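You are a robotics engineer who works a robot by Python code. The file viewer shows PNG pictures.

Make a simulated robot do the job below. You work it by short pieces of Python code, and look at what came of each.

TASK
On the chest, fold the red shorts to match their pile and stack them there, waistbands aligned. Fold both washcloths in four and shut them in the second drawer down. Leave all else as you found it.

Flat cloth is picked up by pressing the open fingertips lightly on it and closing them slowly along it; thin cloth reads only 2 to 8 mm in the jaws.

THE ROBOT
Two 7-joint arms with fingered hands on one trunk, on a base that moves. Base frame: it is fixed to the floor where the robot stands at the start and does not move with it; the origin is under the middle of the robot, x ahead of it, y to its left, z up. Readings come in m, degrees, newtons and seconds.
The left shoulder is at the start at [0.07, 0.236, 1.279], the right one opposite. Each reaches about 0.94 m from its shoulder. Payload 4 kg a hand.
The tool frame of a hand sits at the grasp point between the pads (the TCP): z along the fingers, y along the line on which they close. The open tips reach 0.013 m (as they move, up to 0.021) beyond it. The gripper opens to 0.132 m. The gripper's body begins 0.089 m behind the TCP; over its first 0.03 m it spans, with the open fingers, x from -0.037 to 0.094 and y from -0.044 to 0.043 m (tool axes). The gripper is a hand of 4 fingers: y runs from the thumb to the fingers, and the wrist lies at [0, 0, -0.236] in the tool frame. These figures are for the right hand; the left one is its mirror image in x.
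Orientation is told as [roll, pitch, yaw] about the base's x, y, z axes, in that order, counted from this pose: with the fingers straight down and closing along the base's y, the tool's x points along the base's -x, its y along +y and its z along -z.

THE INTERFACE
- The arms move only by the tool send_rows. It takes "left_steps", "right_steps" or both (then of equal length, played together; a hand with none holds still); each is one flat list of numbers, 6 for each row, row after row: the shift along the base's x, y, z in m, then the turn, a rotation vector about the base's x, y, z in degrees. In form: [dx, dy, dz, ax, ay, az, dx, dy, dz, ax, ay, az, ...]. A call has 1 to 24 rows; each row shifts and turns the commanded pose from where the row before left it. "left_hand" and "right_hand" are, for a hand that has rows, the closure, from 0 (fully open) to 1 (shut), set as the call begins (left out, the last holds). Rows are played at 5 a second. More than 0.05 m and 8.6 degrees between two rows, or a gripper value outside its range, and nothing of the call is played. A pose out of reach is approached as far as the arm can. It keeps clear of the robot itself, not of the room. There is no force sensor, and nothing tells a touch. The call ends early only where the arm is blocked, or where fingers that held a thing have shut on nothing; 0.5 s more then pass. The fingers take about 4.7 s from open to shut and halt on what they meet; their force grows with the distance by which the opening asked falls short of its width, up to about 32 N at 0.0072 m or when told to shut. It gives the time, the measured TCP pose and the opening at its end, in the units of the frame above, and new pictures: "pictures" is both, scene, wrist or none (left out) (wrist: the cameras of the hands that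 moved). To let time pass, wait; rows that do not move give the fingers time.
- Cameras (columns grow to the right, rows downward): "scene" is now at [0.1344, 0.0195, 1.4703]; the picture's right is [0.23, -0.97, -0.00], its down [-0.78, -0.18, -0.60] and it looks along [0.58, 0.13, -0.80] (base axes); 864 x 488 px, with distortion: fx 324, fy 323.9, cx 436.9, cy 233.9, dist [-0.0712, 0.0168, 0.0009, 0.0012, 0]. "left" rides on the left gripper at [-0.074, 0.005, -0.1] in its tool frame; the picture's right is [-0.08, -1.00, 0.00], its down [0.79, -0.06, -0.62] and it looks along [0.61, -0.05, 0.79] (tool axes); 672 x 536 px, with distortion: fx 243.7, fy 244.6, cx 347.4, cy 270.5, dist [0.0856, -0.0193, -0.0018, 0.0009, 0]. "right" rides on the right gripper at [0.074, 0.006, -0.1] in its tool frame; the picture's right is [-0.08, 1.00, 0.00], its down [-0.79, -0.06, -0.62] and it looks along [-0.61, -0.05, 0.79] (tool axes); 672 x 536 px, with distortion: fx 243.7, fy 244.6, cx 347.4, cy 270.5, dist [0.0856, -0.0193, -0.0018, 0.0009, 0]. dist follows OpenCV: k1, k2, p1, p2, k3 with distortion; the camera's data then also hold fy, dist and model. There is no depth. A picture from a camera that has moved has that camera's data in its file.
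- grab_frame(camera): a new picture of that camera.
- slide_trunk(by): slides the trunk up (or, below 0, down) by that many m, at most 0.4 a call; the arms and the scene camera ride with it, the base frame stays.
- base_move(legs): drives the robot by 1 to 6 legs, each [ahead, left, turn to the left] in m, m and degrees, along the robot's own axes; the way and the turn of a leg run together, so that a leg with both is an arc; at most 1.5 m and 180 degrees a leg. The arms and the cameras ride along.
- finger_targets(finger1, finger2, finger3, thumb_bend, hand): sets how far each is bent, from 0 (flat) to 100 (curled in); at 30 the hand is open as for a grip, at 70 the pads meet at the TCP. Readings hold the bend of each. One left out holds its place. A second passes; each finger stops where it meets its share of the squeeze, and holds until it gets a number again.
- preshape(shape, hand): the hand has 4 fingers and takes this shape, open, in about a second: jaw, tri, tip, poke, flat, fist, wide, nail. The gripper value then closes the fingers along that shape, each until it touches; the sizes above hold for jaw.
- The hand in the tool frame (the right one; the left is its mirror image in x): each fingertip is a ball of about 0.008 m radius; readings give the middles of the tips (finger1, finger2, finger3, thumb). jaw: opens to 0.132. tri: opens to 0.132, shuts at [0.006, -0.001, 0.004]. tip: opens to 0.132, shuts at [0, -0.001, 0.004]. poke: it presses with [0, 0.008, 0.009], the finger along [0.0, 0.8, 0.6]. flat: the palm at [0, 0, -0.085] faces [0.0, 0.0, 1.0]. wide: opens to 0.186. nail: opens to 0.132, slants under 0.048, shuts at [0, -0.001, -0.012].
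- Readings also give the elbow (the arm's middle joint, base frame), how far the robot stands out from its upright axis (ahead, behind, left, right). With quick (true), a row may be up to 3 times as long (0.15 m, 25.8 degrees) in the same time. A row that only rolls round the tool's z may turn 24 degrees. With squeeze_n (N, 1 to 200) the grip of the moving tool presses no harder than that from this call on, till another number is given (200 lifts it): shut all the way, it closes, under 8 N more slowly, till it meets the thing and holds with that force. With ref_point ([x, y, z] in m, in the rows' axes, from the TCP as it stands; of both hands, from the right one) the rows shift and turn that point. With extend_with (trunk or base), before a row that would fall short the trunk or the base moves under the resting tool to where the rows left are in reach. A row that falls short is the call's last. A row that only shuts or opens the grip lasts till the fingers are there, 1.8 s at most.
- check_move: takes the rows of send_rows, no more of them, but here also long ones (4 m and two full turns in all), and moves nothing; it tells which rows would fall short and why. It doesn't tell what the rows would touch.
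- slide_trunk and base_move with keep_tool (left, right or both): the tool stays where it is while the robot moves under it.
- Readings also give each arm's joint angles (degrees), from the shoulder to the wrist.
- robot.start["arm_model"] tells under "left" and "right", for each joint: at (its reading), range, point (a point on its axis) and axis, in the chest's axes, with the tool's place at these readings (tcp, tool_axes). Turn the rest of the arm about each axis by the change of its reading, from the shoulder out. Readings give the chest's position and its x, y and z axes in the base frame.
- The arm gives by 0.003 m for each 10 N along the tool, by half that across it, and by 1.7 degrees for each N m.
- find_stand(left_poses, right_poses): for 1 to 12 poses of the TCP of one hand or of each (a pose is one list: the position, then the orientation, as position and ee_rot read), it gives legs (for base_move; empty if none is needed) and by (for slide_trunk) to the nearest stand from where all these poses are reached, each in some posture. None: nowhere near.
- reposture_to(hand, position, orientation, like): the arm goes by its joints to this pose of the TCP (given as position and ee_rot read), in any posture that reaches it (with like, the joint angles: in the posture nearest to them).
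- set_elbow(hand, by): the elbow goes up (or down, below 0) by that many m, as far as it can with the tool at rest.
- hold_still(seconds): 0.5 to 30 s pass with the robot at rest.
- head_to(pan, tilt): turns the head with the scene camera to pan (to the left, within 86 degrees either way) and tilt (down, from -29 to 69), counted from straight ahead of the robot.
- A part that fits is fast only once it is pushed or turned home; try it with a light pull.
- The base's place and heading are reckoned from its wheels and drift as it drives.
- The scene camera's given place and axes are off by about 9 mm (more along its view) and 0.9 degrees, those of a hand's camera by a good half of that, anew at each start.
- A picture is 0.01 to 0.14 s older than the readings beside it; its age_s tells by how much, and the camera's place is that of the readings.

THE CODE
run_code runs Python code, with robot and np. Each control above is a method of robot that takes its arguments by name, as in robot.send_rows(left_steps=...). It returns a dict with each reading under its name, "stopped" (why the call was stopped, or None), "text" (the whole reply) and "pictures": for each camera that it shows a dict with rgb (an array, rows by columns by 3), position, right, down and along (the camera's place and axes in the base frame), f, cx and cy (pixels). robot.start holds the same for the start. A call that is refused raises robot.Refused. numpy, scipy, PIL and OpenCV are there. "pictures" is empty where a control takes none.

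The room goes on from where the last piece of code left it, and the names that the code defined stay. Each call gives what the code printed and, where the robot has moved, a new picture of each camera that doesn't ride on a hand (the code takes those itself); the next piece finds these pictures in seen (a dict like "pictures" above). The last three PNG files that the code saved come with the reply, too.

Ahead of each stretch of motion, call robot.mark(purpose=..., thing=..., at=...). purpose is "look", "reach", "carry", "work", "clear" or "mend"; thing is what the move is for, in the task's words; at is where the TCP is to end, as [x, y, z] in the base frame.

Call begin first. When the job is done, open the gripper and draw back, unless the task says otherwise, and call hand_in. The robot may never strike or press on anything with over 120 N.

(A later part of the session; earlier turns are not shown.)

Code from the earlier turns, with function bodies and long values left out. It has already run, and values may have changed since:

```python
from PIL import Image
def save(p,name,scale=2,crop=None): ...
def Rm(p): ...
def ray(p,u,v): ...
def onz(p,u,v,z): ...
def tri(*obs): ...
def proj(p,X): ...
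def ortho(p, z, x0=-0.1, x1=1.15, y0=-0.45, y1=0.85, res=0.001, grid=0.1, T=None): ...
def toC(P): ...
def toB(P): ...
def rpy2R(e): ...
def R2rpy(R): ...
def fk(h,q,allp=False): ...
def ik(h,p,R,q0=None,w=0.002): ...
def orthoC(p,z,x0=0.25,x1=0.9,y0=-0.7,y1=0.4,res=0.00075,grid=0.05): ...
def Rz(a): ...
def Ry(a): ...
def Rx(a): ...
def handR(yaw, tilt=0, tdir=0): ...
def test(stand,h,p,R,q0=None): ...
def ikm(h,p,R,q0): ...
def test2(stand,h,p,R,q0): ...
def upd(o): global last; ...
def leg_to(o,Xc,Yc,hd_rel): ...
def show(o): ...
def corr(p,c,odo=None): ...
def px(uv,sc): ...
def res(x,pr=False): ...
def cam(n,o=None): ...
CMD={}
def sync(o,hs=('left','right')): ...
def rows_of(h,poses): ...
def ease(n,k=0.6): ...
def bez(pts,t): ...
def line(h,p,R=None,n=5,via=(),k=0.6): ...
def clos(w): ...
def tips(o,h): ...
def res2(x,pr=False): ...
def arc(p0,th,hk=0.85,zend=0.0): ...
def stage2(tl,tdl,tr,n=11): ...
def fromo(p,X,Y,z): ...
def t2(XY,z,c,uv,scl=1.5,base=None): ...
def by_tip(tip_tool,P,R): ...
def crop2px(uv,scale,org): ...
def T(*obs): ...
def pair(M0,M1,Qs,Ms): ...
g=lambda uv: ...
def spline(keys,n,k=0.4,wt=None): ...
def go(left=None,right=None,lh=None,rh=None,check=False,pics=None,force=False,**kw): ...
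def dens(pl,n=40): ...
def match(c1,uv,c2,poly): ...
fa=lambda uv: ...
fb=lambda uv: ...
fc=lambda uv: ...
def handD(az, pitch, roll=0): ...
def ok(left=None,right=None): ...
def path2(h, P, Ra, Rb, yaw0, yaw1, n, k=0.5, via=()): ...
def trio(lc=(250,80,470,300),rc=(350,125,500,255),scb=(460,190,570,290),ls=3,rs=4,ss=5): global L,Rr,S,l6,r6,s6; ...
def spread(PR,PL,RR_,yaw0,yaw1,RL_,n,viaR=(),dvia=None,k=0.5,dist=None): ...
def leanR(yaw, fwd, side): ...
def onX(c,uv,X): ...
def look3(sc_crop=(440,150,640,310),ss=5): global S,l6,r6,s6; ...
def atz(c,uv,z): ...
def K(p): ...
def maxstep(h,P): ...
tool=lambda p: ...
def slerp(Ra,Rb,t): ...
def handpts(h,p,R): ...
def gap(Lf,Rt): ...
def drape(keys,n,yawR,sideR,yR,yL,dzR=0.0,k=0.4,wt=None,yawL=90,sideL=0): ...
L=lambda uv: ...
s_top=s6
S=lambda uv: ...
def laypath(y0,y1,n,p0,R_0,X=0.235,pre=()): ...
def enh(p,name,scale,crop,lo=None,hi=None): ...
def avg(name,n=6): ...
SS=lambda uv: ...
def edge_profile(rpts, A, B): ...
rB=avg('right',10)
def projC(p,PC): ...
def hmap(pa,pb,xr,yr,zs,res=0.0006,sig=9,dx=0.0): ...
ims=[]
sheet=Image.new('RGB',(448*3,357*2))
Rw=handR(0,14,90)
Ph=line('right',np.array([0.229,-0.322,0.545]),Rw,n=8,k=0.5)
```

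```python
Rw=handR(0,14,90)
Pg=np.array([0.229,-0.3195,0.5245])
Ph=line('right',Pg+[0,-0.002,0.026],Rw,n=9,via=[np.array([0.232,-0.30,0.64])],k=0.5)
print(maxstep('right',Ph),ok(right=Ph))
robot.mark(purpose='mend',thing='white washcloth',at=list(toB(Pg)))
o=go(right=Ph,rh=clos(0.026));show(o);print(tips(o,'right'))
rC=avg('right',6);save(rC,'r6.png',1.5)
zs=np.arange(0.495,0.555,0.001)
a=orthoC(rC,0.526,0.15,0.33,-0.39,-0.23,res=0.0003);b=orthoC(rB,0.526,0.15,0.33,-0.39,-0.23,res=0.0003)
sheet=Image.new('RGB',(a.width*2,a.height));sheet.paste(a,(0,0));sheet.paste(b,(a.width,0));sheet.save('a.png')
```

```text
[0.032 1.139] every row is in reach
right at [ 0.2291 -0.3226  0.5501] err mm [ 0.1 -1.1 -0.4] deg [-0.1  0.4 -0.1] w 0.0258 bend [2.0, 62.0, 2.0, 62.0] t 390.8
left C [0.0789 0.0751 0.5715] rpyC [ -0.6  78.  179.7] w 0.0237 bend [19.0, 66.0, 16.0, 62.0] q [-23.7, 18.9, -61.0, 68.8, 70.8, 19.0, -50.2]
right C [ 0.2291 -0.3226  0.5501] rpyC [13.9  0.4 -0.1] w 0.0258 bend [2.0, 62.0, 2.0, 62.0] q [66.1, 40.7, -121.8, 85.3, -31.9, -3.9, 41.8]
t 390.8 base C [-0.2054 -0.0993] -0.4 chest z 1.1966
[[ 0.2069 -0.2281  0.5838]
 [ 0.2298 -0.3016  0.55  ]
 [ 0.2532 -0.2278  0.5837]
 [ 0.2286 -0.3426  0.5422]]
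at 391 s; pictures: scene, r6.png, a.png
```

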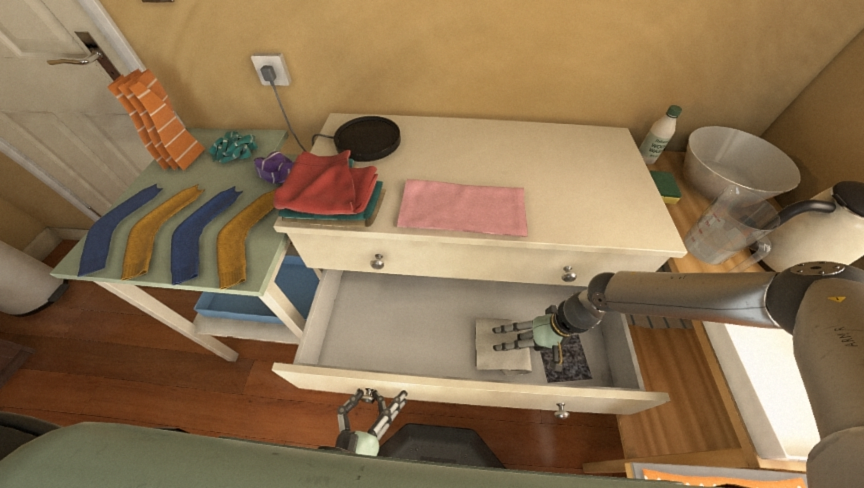

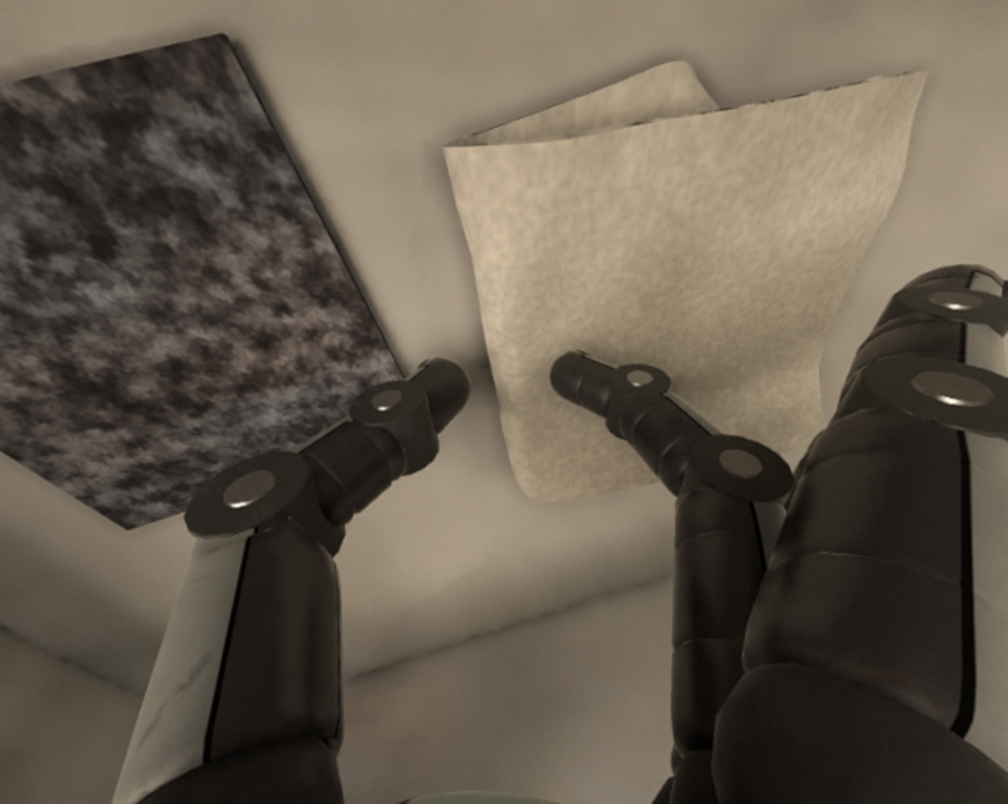

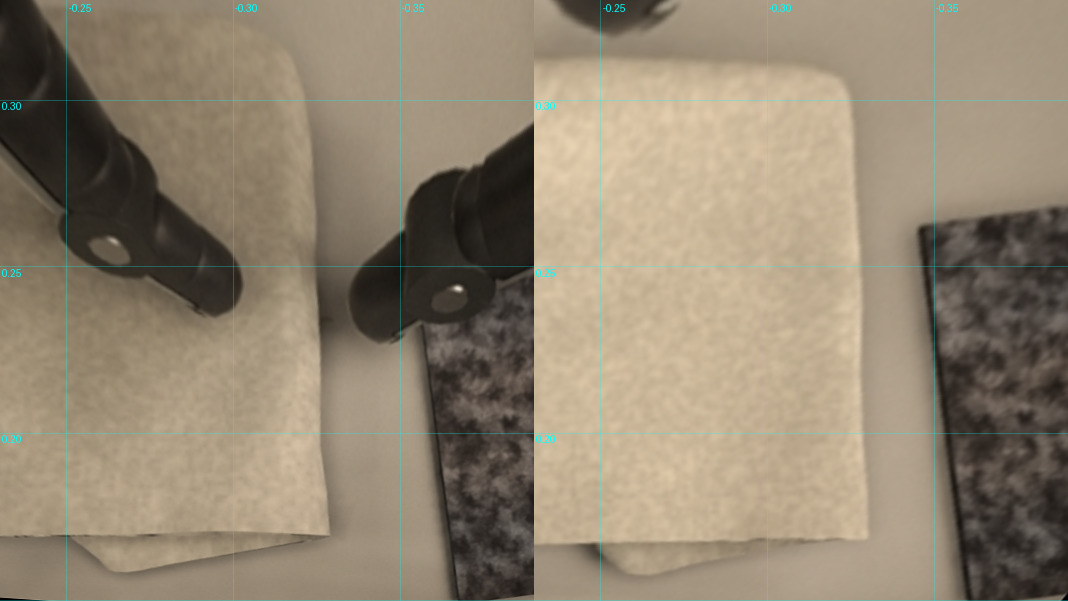

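```python
Pg=np.array([0.229,-0.3175,0.5245])
o=go(right=line('right',Pg,Rw,n=4,k=0.6));print(tips(o,'right')[[1,3]])
P=[(Pg+np.array([0,0.0065*t,0.001*t]),Rw) for t in (0.1,0.45,0.8,1,1,1)]
o=go(right=P,rh=1.0);show(o);print(tips(o,'right')[[1,3]])
save(cam('right'),'r6.png',1.5)
```

```text
right at [ 0.2289 -0.3201  0.5296] err mm [-0.1 -2.6  5.1] deg [-0.3  0.3 -0.1] w 0.0275 bend [2.0, 62.0, 2.0, 62.0] t 391.9
[[ 0.2295 -0.2991  0.5295]
 [ 0.2283 -0.3395  0.5219]]
right at [ 0.2305 -0.3126  0.5292] err mm [ 1.5 -1.6  3.7] deg [ 0.3  0.2 -0. ] w 0.0099 bend [18.0, 65.0, 26.0, 71.0] t 395.4
left C [0.0787 0.0751 0.5715] rpyC [ -0.5  78.1 179.7] w 0.0237 bend [19.0, 66.0, 16.0, 62.0] q [-23.7, 18.9, -61.0, 68.8, 70.8, 19.0, -50.3]
right C [ 0.2305 -0.3126  0.5292] rpyC [14.3  0.2  0. ] w 0.0099 bend [18.0, 65.0, 26.0, 71.0] q [63.1, 37.9, -121.1, 80.9, -30.2, -3.2, 40.9]
t 395.4 base C [-0.2054 -0.0993] -0.4 chest z 1.1964
[[ 0.2306 -0.2951  0.5304]
 [ 0.2301 -0.3122  0.5291]]
at 395 s; pictures: scene, r6.png
```

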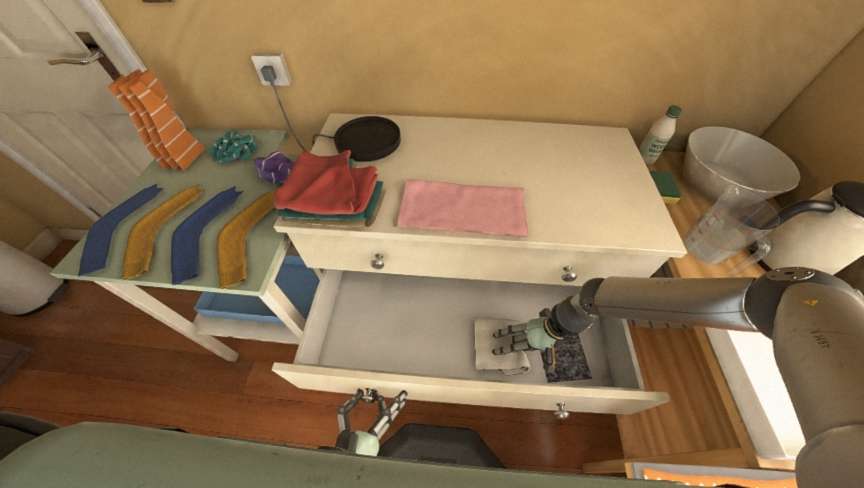

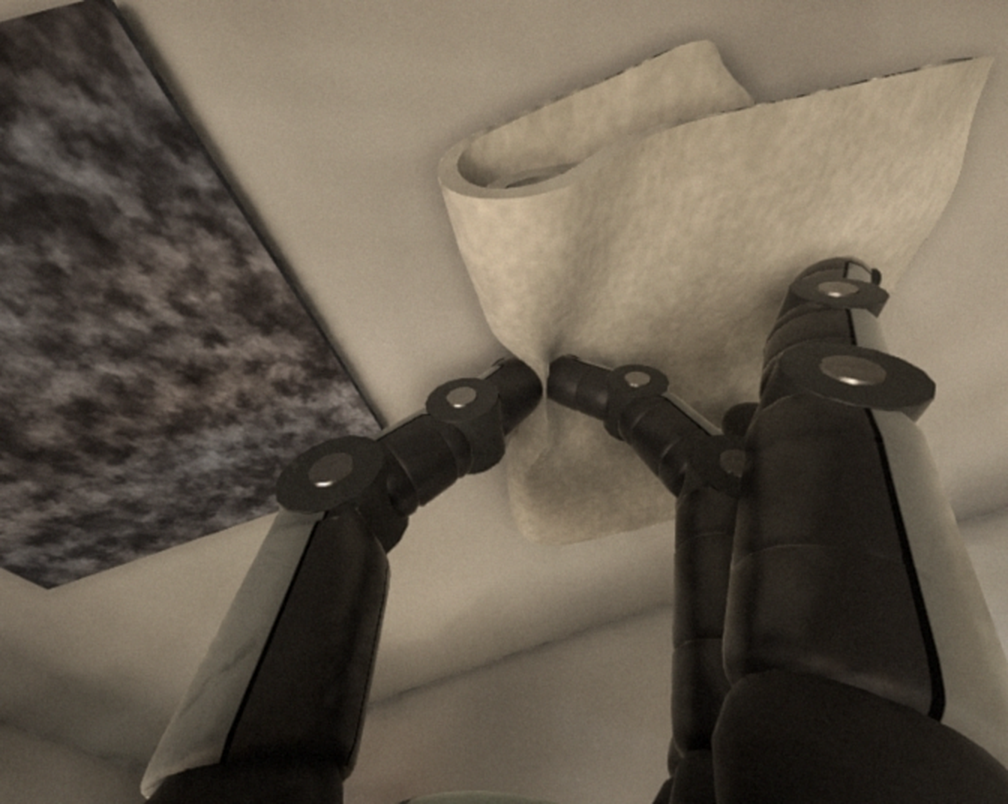

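```python
ra=avg('right',6);enh(ra,'a.png',4.5,(270,80,480,300),20,160)
print(o['text'][:900])
```

```text
t: 395.4
left_position: [0.0064, 0.1086, 0.5715]
left_ee_rot: [-0.5, 78.1, -137.3]
left_gripper_width: 0.0237
left_shape: tip
left_bend: [19.0, 66.0, 16.0, 62.0]
left_fingertips: [[-0.023, 0.0844, 0.0019], [-0.0003, 0.0152, 0.0044], [0.0222, 0.087, 0.0005], [-0.0006, -0.0193, 0.002]]
left_joint angles: [-23.7, 18.9, -61.0, 68.8, 70.8, 19.0, -50.3]
left_elbow: [-0.337, -0.01, 0.882]
right_position: [0.3818, -0.0714, 0.5292]
right_ee_rot: [14.3, 0.2, 43.0]
right_gripper_width: 0.0099
right_shape: tip
right_bend: [18.0, 65.0, 26.0, 71.0]
right_fingertips: [[0.0228, 0.0837, 0.0018], [-0.0001, 0.0173, 0.0032], [-0.0229, 0.0785, 0.0042], [0.0004, 0.0004, 0.0002]]
right_joint angles: [63.1, 37.9, -121.1, 80.9, -30.2, -3.2, 40.9]
right_elbow: [0.4458, -0.3088, 1.051]
right joints allow a turn about the tool's z of: [260.0, -220.0]
trunk travel left (down, up): [-0.676, 0.264]
robot x, y, heading
at 395 s; pictures: a.png
```

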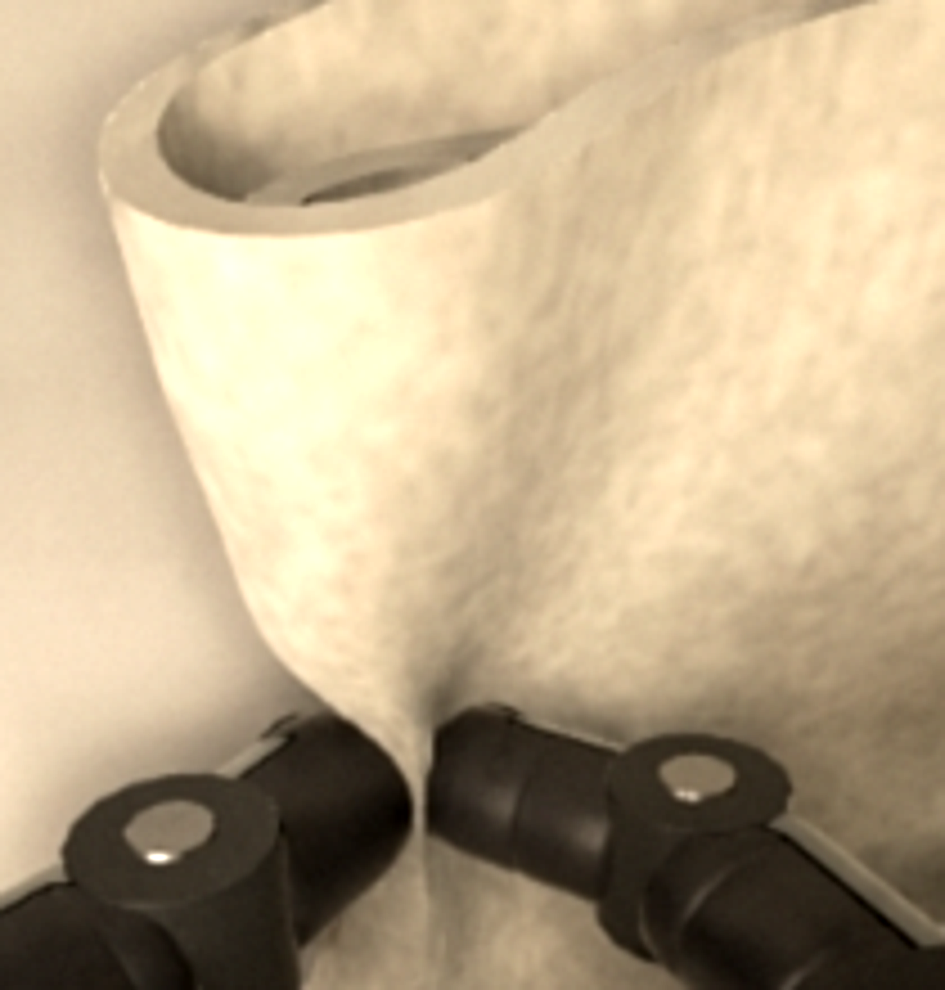

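```python
p0,R=CMD['right']
Rj=handR(0,20,-90)
Pe=np.array([0.232,-0.187,0.535])
robot.mark(purpose='mend',thing='white washcloth',at=list(toB(Pe)))
P=[(p0+np.array(d),R) for d in [(0,0,0.004),(0,-0.002,0.007),(0,-0.004,0.012),(0,-0.005,0.024)]]
keys=[tuple(P[-1][0]),(0.230,-0.305,0.582),(0.231,-0.25,0.60)]
Q=spline(keys,5,0.3);Rb=handR(0,4,-90)
P+=[(q,slerp(R,Rb,t)) for q,t in zip(Q,np.linspace(0,1,6)[1:])]
print(maxstep('right',P),ok(right=P))
o=go(right=P,rh=clos(0.06));
o=robot.preshape(shape='jaw',hand='right');upd(o);show(o)
P=line('right',Pe+[0,0.003,0.026],Rj,n=16,via=[np.array([0.232,-0.195,0.595])],k=0.4)
print(maxstep('right',P),ok(right=P))
o=go(right=P,rh=clos(0.034));show(o);print(tips(o,'right'))
rC=avg('right',6);enh(rC,'r6.png',1.5,(0,0,672,536),20,180)
orthoC(rC,0.526,0.15,0.33,-0.35,-0.13,res=0.00025).save('a.png')
```

```text
[0.021 3.6  ] every row is in reach
right at [ 0.2305 -0.2506  0.601 ] err mm [-0.5 -0.6  1. ] deg [-0.1  0.1 -0.1] w 0.0613 bend [6.0, 51.0, 0.0, 51.0] t 397.9
left C [0.0787 0.0751 0.5714] rpyC [ -0.3  78.  179.9] w 0.0237 bend [19.0, 66.0, 16.0, 62.0] q [-23.7, 18.8, -61.0, 68.7, 70.8, 19.1, -50.2]
right C [ 0.2306 -0.2506  0.6009] rpyC [-4.   0.1  0. ] w 0.1304 bend [29.0, 31.0, 29.0, 32.0] q [72.4, 23.2, -119.7, 90.2, -57.1, -17.9, 66.8]
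t 398.8 base C [-0.2053 -0.0992] -0.4 chest z 1.1969
[0.006 1.224] every row is in reach
right at [ 0.2316 -0.1843  0.5616] err mm [-0.4 -0.3  0.6] deg [ 0.2  0.2 -0.3] w 0.0351 bend [60.0, 60.0, 60.0, 59.0] t 402.3
left C [0.0786 0.0752 0.5714] rpyC [  -0.    78.1 -179.9] w 0.0237 bend [19.0, 66.0, 16.0, 62.0] q [-23.7, 18.8, -61.0, 68.7, 70.8, 19.1, -50.2]
right C [ 0.2316 -0.1843  0.5616] rpyC [-19.8   0.2  -0.3] w 0.0351 bend [60.0, 60.0, 60.0, 59.0] q [64.3, -3.4, -121.7, 61.5, -71.4, -15.9, 73.1]
t 402.3 base C [-0.2054 -0.0993] -0.4 chest z 1.1971
[[ 0.2092 -0.163   0.5488]
 [ 0.2314 -0.1628  0.5482]
 [ 0.2549 -0.1626  0.549 ]
 [ 0.2312 -0.2112  0.5674]]
at 402 s; pictures: scene, r6.png, a.png
```

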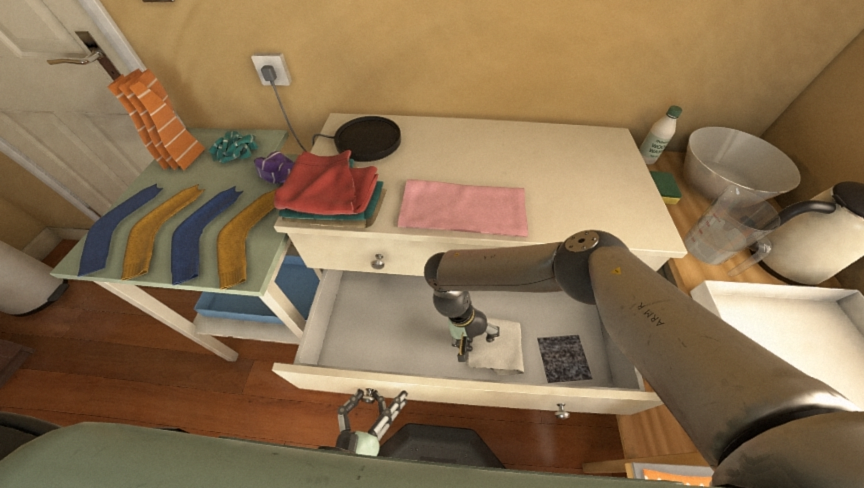

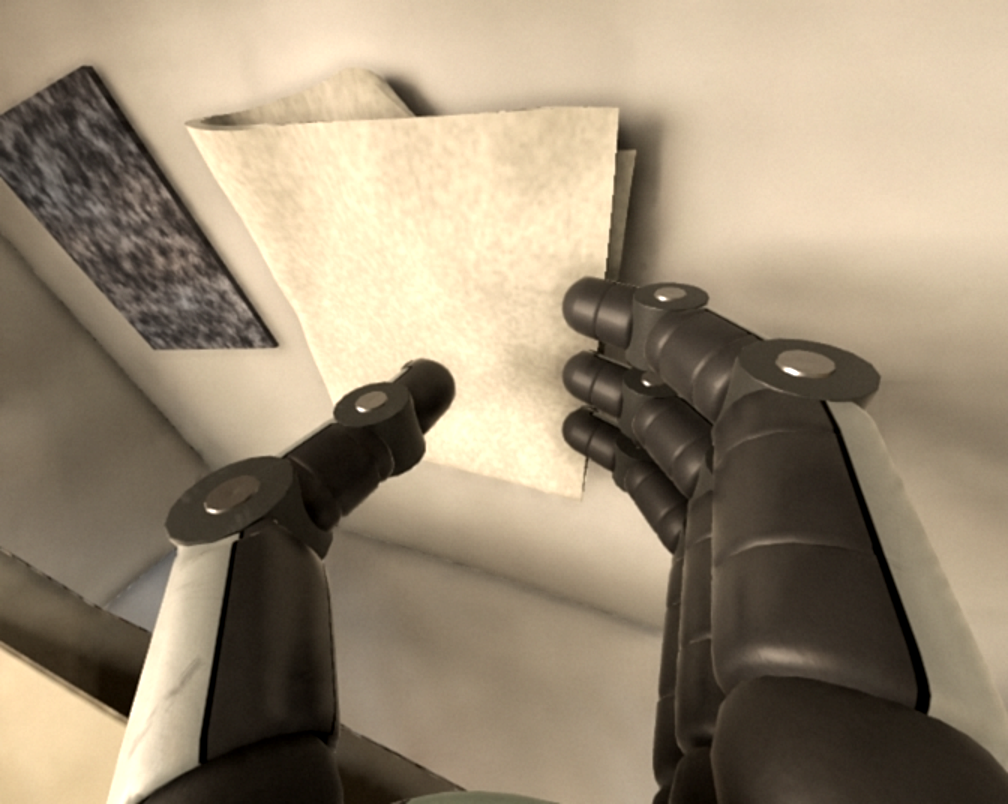

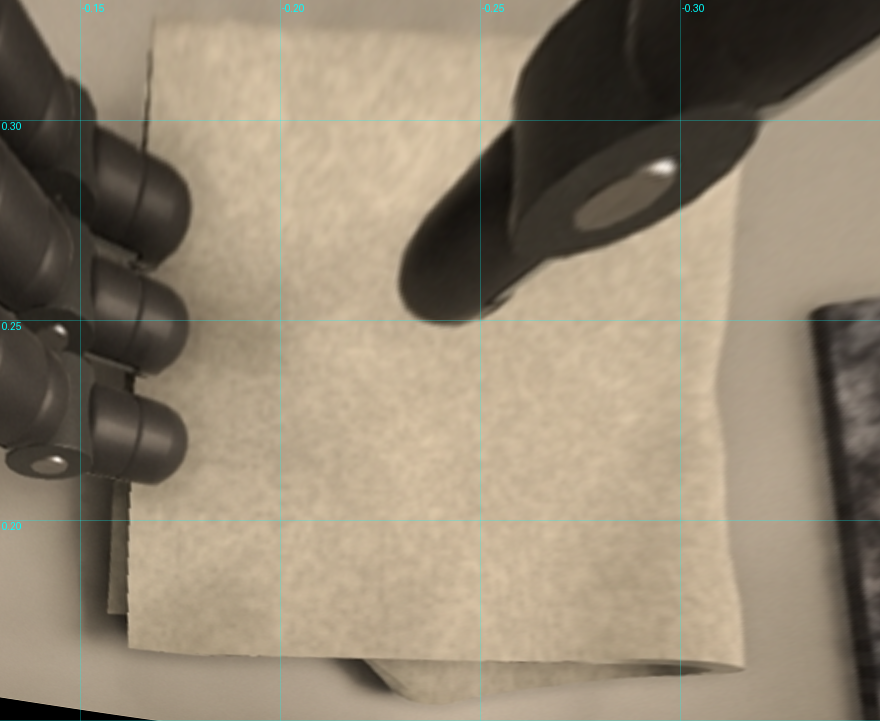

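```python
Pe=np.array([0.232,-0.1665,0.536])
o=go(right=line('right',Pe,Rj,n=5,via=[np.array([0.232,-0.1665,0.556])],k=0.6));print(tips(o,'right'))
P=[(Pe+np.array([0,-0.017*t,-0.0048*s_]),Rj) for t,s_ in ((0.2,0.05),(0.5,0.3),(0.75,0.6),(0.95,0.9),(1,1),(1,1))]
o=go(right=P,rh=1.0);show(o);print(tips(o,'right'))
rC=avg('right',4);enh(rC,'r6.png',1.5,(0,0,672,536),20,180)
```

```text
right at [ 0.2319 -0.1672  0.536 ] err mm [-0.1 -0.7  0. ] deg [ 0.1  0.3 -0.4] w 0.0351 bend [60.0, 60.0, 60.0, 59.0] t 403.7
[[ 0.2095 -0.1458  0.5232]
 [ 0.2317 -0.1457  0.5226]
 [ 0.2552 -0.1455  0.5233]
 [ 0.2314 -0.1941  0.5418]]
right at [ 0.232  -0.1838  0.5322] err mm [-0.  -0.3  1. ] deg [ 0.1  0.2 -0.3] w 0.0038 bend [70.0, 67.0, 69.0, 67.0] t 405.3
left C [0.0785 0.0751 0.5714] rpyC [   0.    78.1 -179.8] w 0.0237 bend [19.0, 66.0, 16.0, 62.0] q [-23.7, 18.8, -61.0, 68.7, 70.8, 19.1, -50.2]
right C [ 0.232  -0.1838  0.5322] rpyC [-19.9   0.2  -0.3] w 0.0038 bend [70.0, 67.0, 69.0, 67.0] q [60.5, -5.9, -123.3, 53.3, -68.3, -15.3, 69.0]
t 405.3 base C [-0.2053 -0.0992] -0.4 chest z 1.1972
[[ 0.2093 -0.1786  0.5244]
 [ 0.232  -0.1763  0.5225]
 [ 0.2548 -0.1775  0.5232]
 [ 0.2324 -0.2014  0.5346]]
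at 406 s; pictures: scene, r6.png
```

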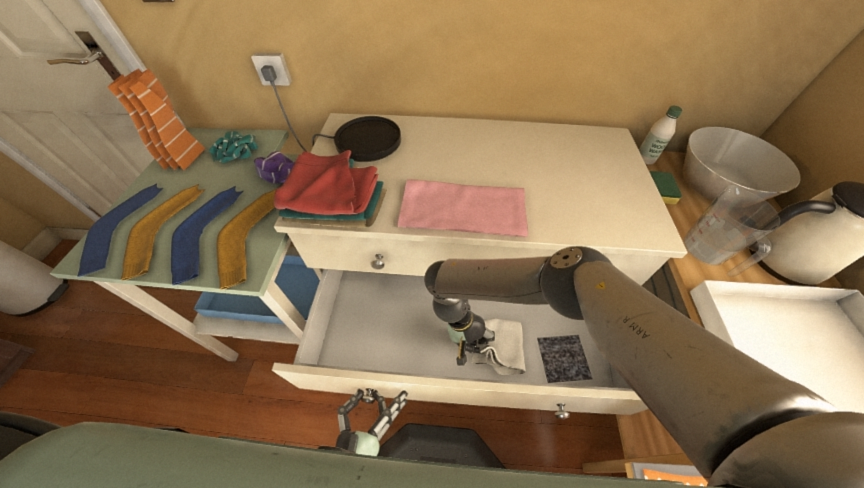

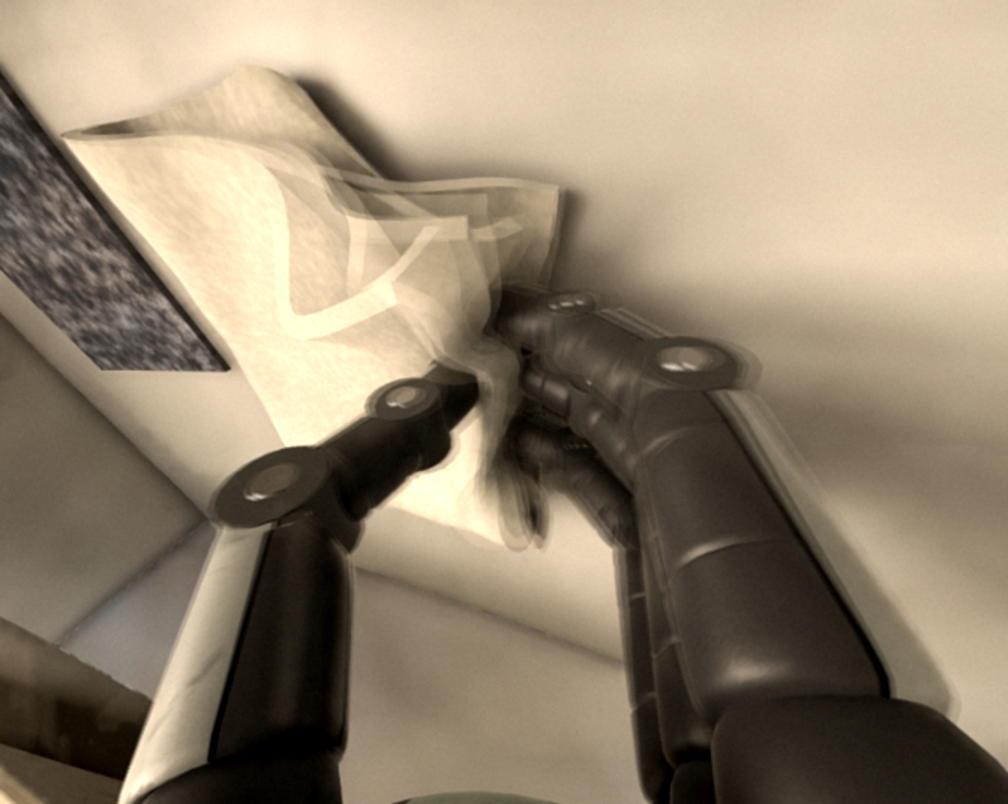

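```python
rC=avg('right',4);enh(rC,'r6.png',2.6,(20,20,420,390),20,180)
sa=avg('scene',4);enh(sa,'s6.png',10,(440,305,540,390),40,200)
```

```text
at 406 s; pictures: r6.png, s6.png
```

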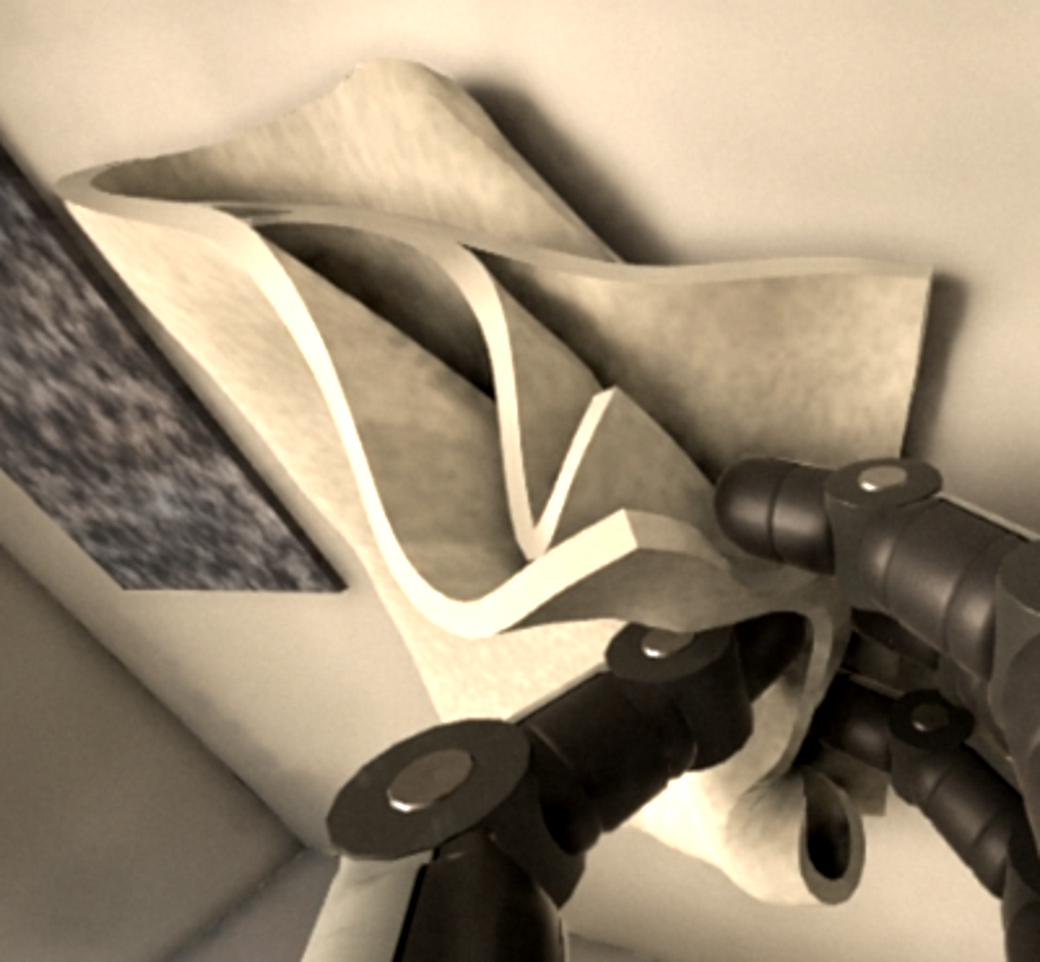

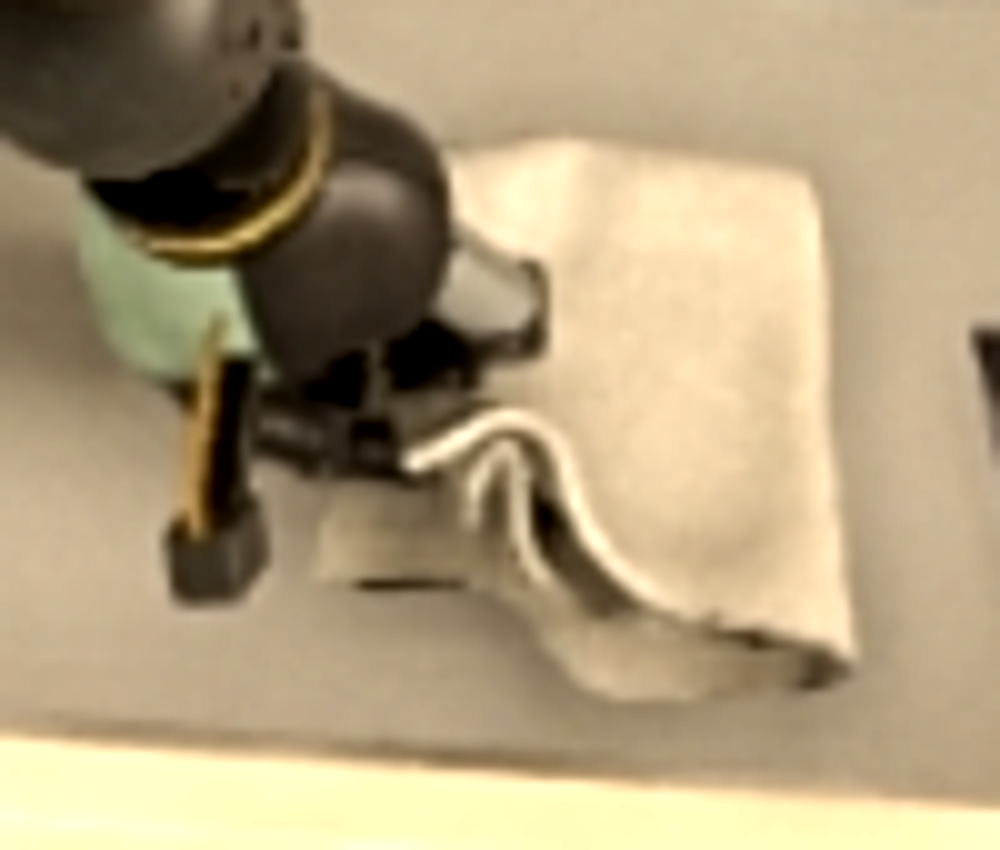

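```python
p0,R=CMD['right']
keys=[tuple(p0),(0.232,-0.190,0.56),(0.232,-0.215,0.615),(0.232,-0.25,0.67)]
n=9;Q=spline(keys,n,0.5);Rb=handR(0,8,-90)
P=[(q,slerp(R,Rb,t)) for q,t in zip(Q,ease(n,0.5))]
print(maxstep('right',P),ok(right=P))
o=go(right=P);show(o);print(tips(o,'right'))
rC=cam('right');enh(rC,'r6.png',2.2,(60,20,520,420),20,200)
sa=avg('scene',4);enh(sa,'s6.png',9,(450,285,560,390),40,220)
```

```text
[0.022 1.709] every row is in reach
right at [ 0.2322 -0.2513  0.6708] err mm [ 0.2 -1.3  0.8] deg [ 0.  -0.1  0.1] w 0.0017 bend [77.0, 67.0, 74.0, 67.0] t 408.5
left C [0.0785 0.0751 0.5714] rpyC [ -0.3  78.  179.9] w 0.0237 bend [19.0, 66.0, 16.0, 62.0] q [-23.7, 18.8, -61.0, 68.6, 70.8, 19.1, -50.1]
right C [ 0.2322 -0.2513  0.6708] rpyC [-8.  -0.1  0.1] w 0.0017 bend [77.0, 67.0, 74.0, 67.0] q [78.8, 23.4, -115.9, 98.5, -69.2, -16.8, 75.5]
t 408.5 base C [-0.2053 -0.0992] -0.4 chest z 1.1973
[[ 0.2091 -0.261   0.6717]
 [ 0.2322 -0.242   0.6628]
 [ 0.2552 -0.2517  0.6681]
 [ 0.2316 -0.2635  0.6707]]
at 409 s; pictures: scene, r6.png, s6.png
```

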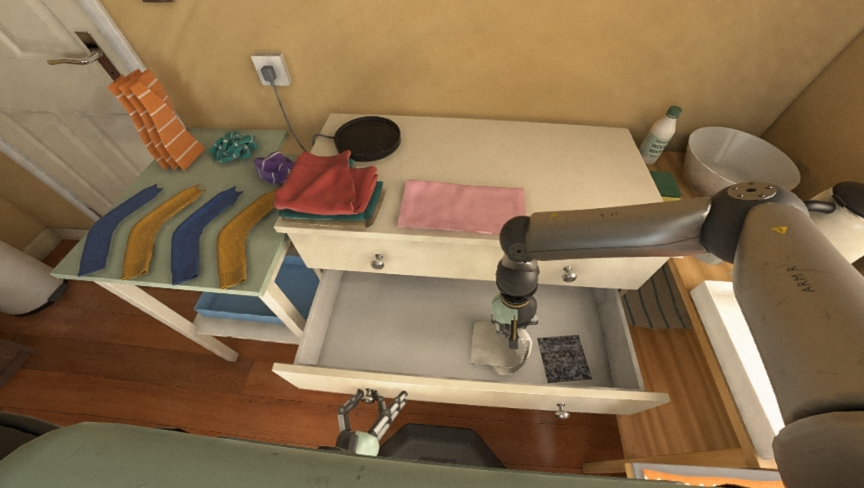

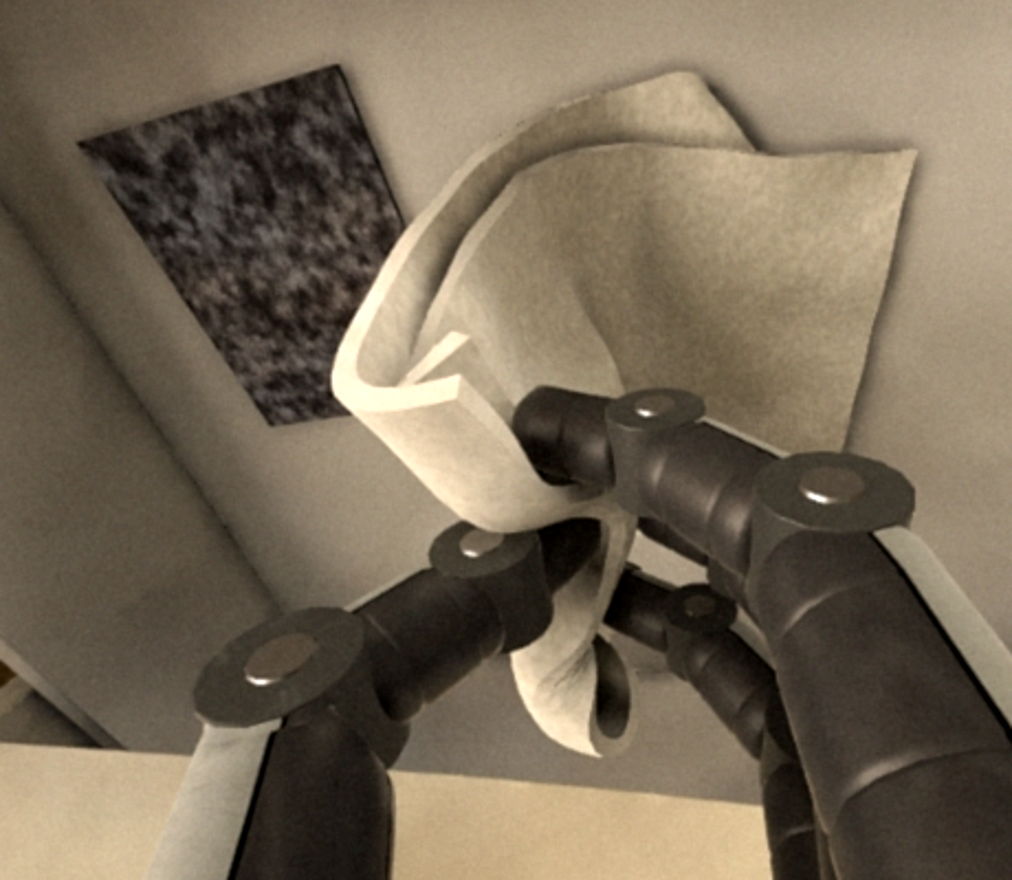

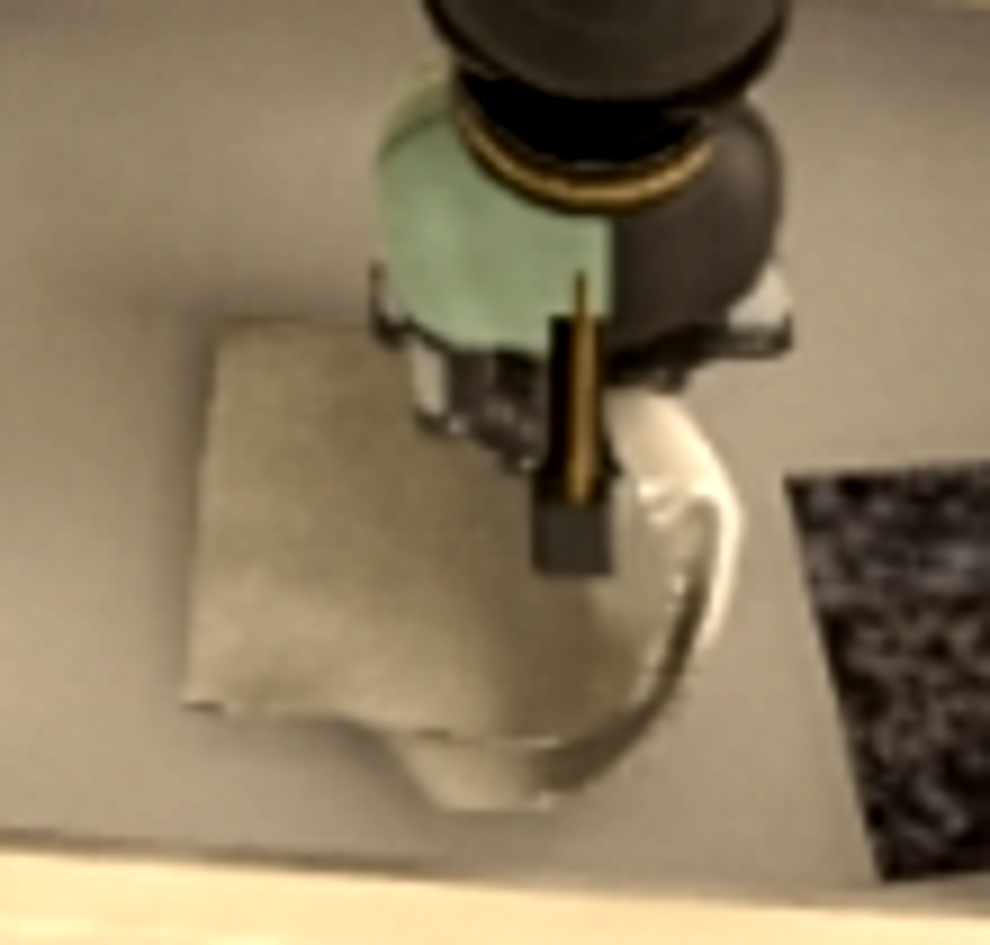

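```python
o=robot.finger_targets(finger1=63,finger3=63,hand='right');upd(o);show(o);print(tips(o,'right'))
robot.grab_frame(camera='right')
rC=cam('right');enh(rC,'r6.png',2.2,(60,20,520,420),20,200)
sa=avg('scene',4);enh(sa,'s6.png',9,(450,285,560,390),40,220)
```

```text
left C [0.0784 0.0751 0.5714] rpyC [  -0.2   78.  -180. ] w 0.0237 bend [19.0, 66.0, 16.0, 62.0] q [-23.7, 18.8, -61.0, 68.6, 70.8, 19.1, -50.1]
right C [ 0.2323 -0.2508  0.6704] rpyC [-8.   0.   0.1] w 0.016 bend [64.0, 64.0, 63.0, 72.0] q [78.7, 23.3, -115.9, 98.4, -69.2, -16.8, 75.5]
t 409.9 base C [-0.2054 -0.0993] -0.4 chest z 1.1973
[[ 0.21   -0.2343  0.6628]
 [ 0.2321 -0.237   0.6596]
 [ 0.2555 -0.2321  0.6623]
 [ 0.2325 -0.25    0.6742]]
at 410 s; pictures: scene, r6.png, s6.png
```

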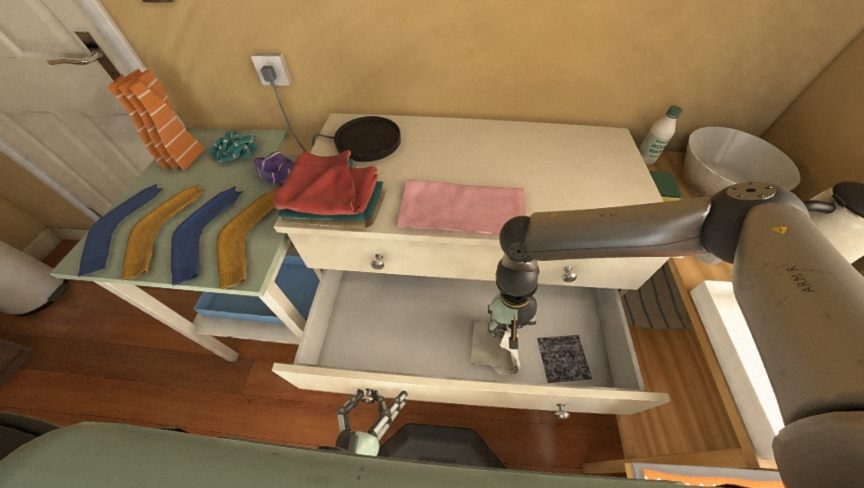

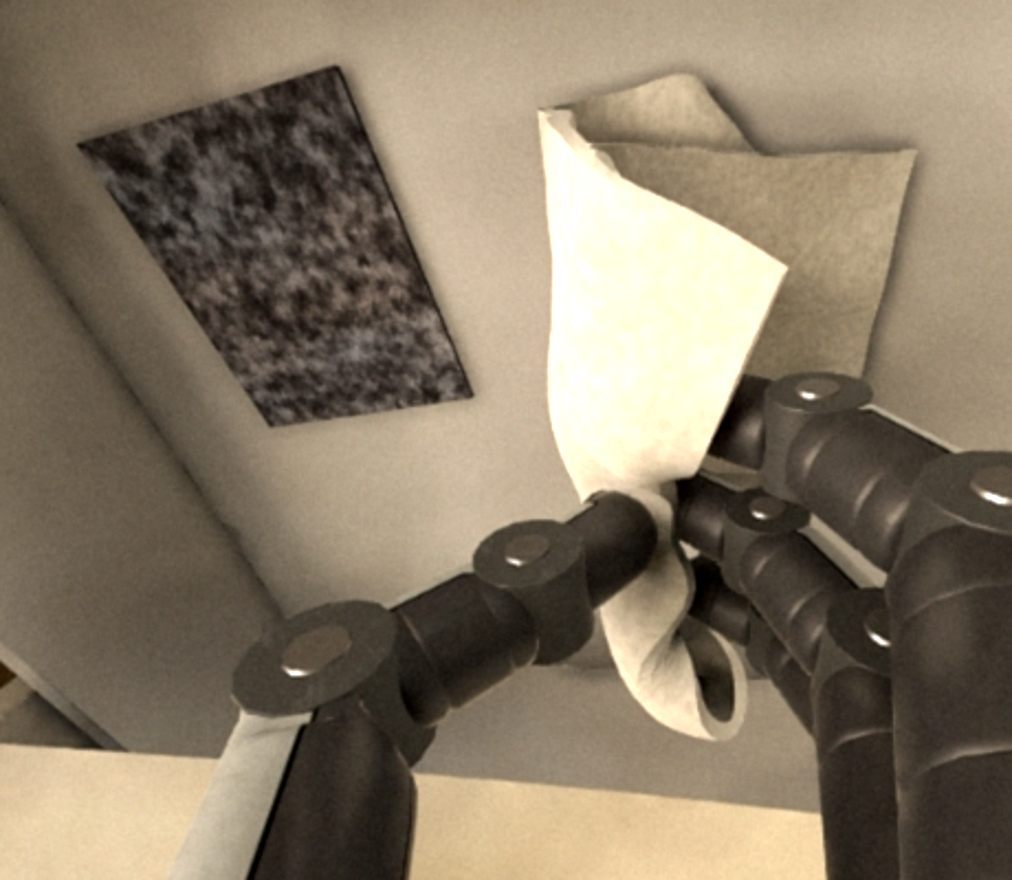

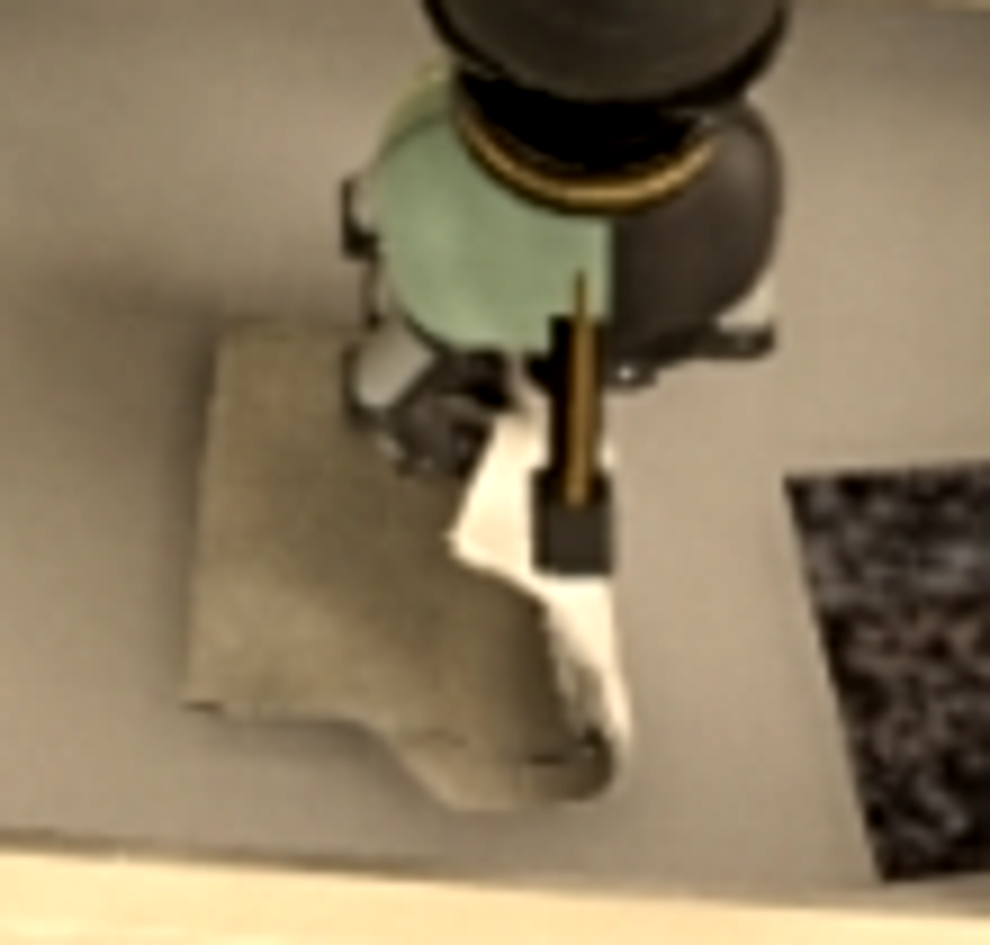

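```python
p0,R=CMD['right']
keys=[tuple(p0),(0.232,-0.262,0.73),(0.232,-0.285,0.79),(0.232,-0.32,0.835)]
n=10;Q=spline(keys,n,0.5);Rb=handR(0,6,90)
P=[(q,slerp(R,Rb,t)) for q,t in zip(Q,ease(n,0.5))]
print(maxstep('right',P),ok(right=P))
o=go(right=P);show(o);print(tips(o,'right'))
rC=cam('right');enh(rC,'r6.png',2.2,(60,20,520,420),20,220)
sa=avg('scene',4);enh(sa,'s6.png',7,(470,250,610,390),40,220)
```

```text
[0.023 1.782] every row is in reach
right at [ 0.2315 -0.3212  0.8358] err mm [-0.5 -1.2  0.8] deg [ 0.   0.3 -0. ] w 0.0162 bend [63.0, 64.0, 63.0, 72.0] t 412.7
left C [0.0784 0.0751 0.5714] rpyC [ -0.5  78.  179.7] w 0.0237 bend [19.0, 66.0, 16.0, 62.0] q [-23.7, 18.8, -61.0, 68.6, 70.8, 19.1, -50.1]
right C [ 0.2315 -0.3212  0.8358] rpyC [ 6.   0.3 -0. ] w 0.0162 bend [63.0, 64.0, 63.0, 72.0] q [95.3, 52.5, -106.3, 120.4, -72.5, -0.7, 66.6]
t 412.7 base C [-0.2053 -0.0992] -0.4 chest z 1.1971
[[ 0.2085 -0.3023  0.833 ]
 [ 0.2314 -0.3039  0.8294]
 [ 0.2547 -0.3011  0.8324]
 [ 0.2318 -0.32    0.8399]]
at 414 s; pictures: scene, r6.png, s6.png
```

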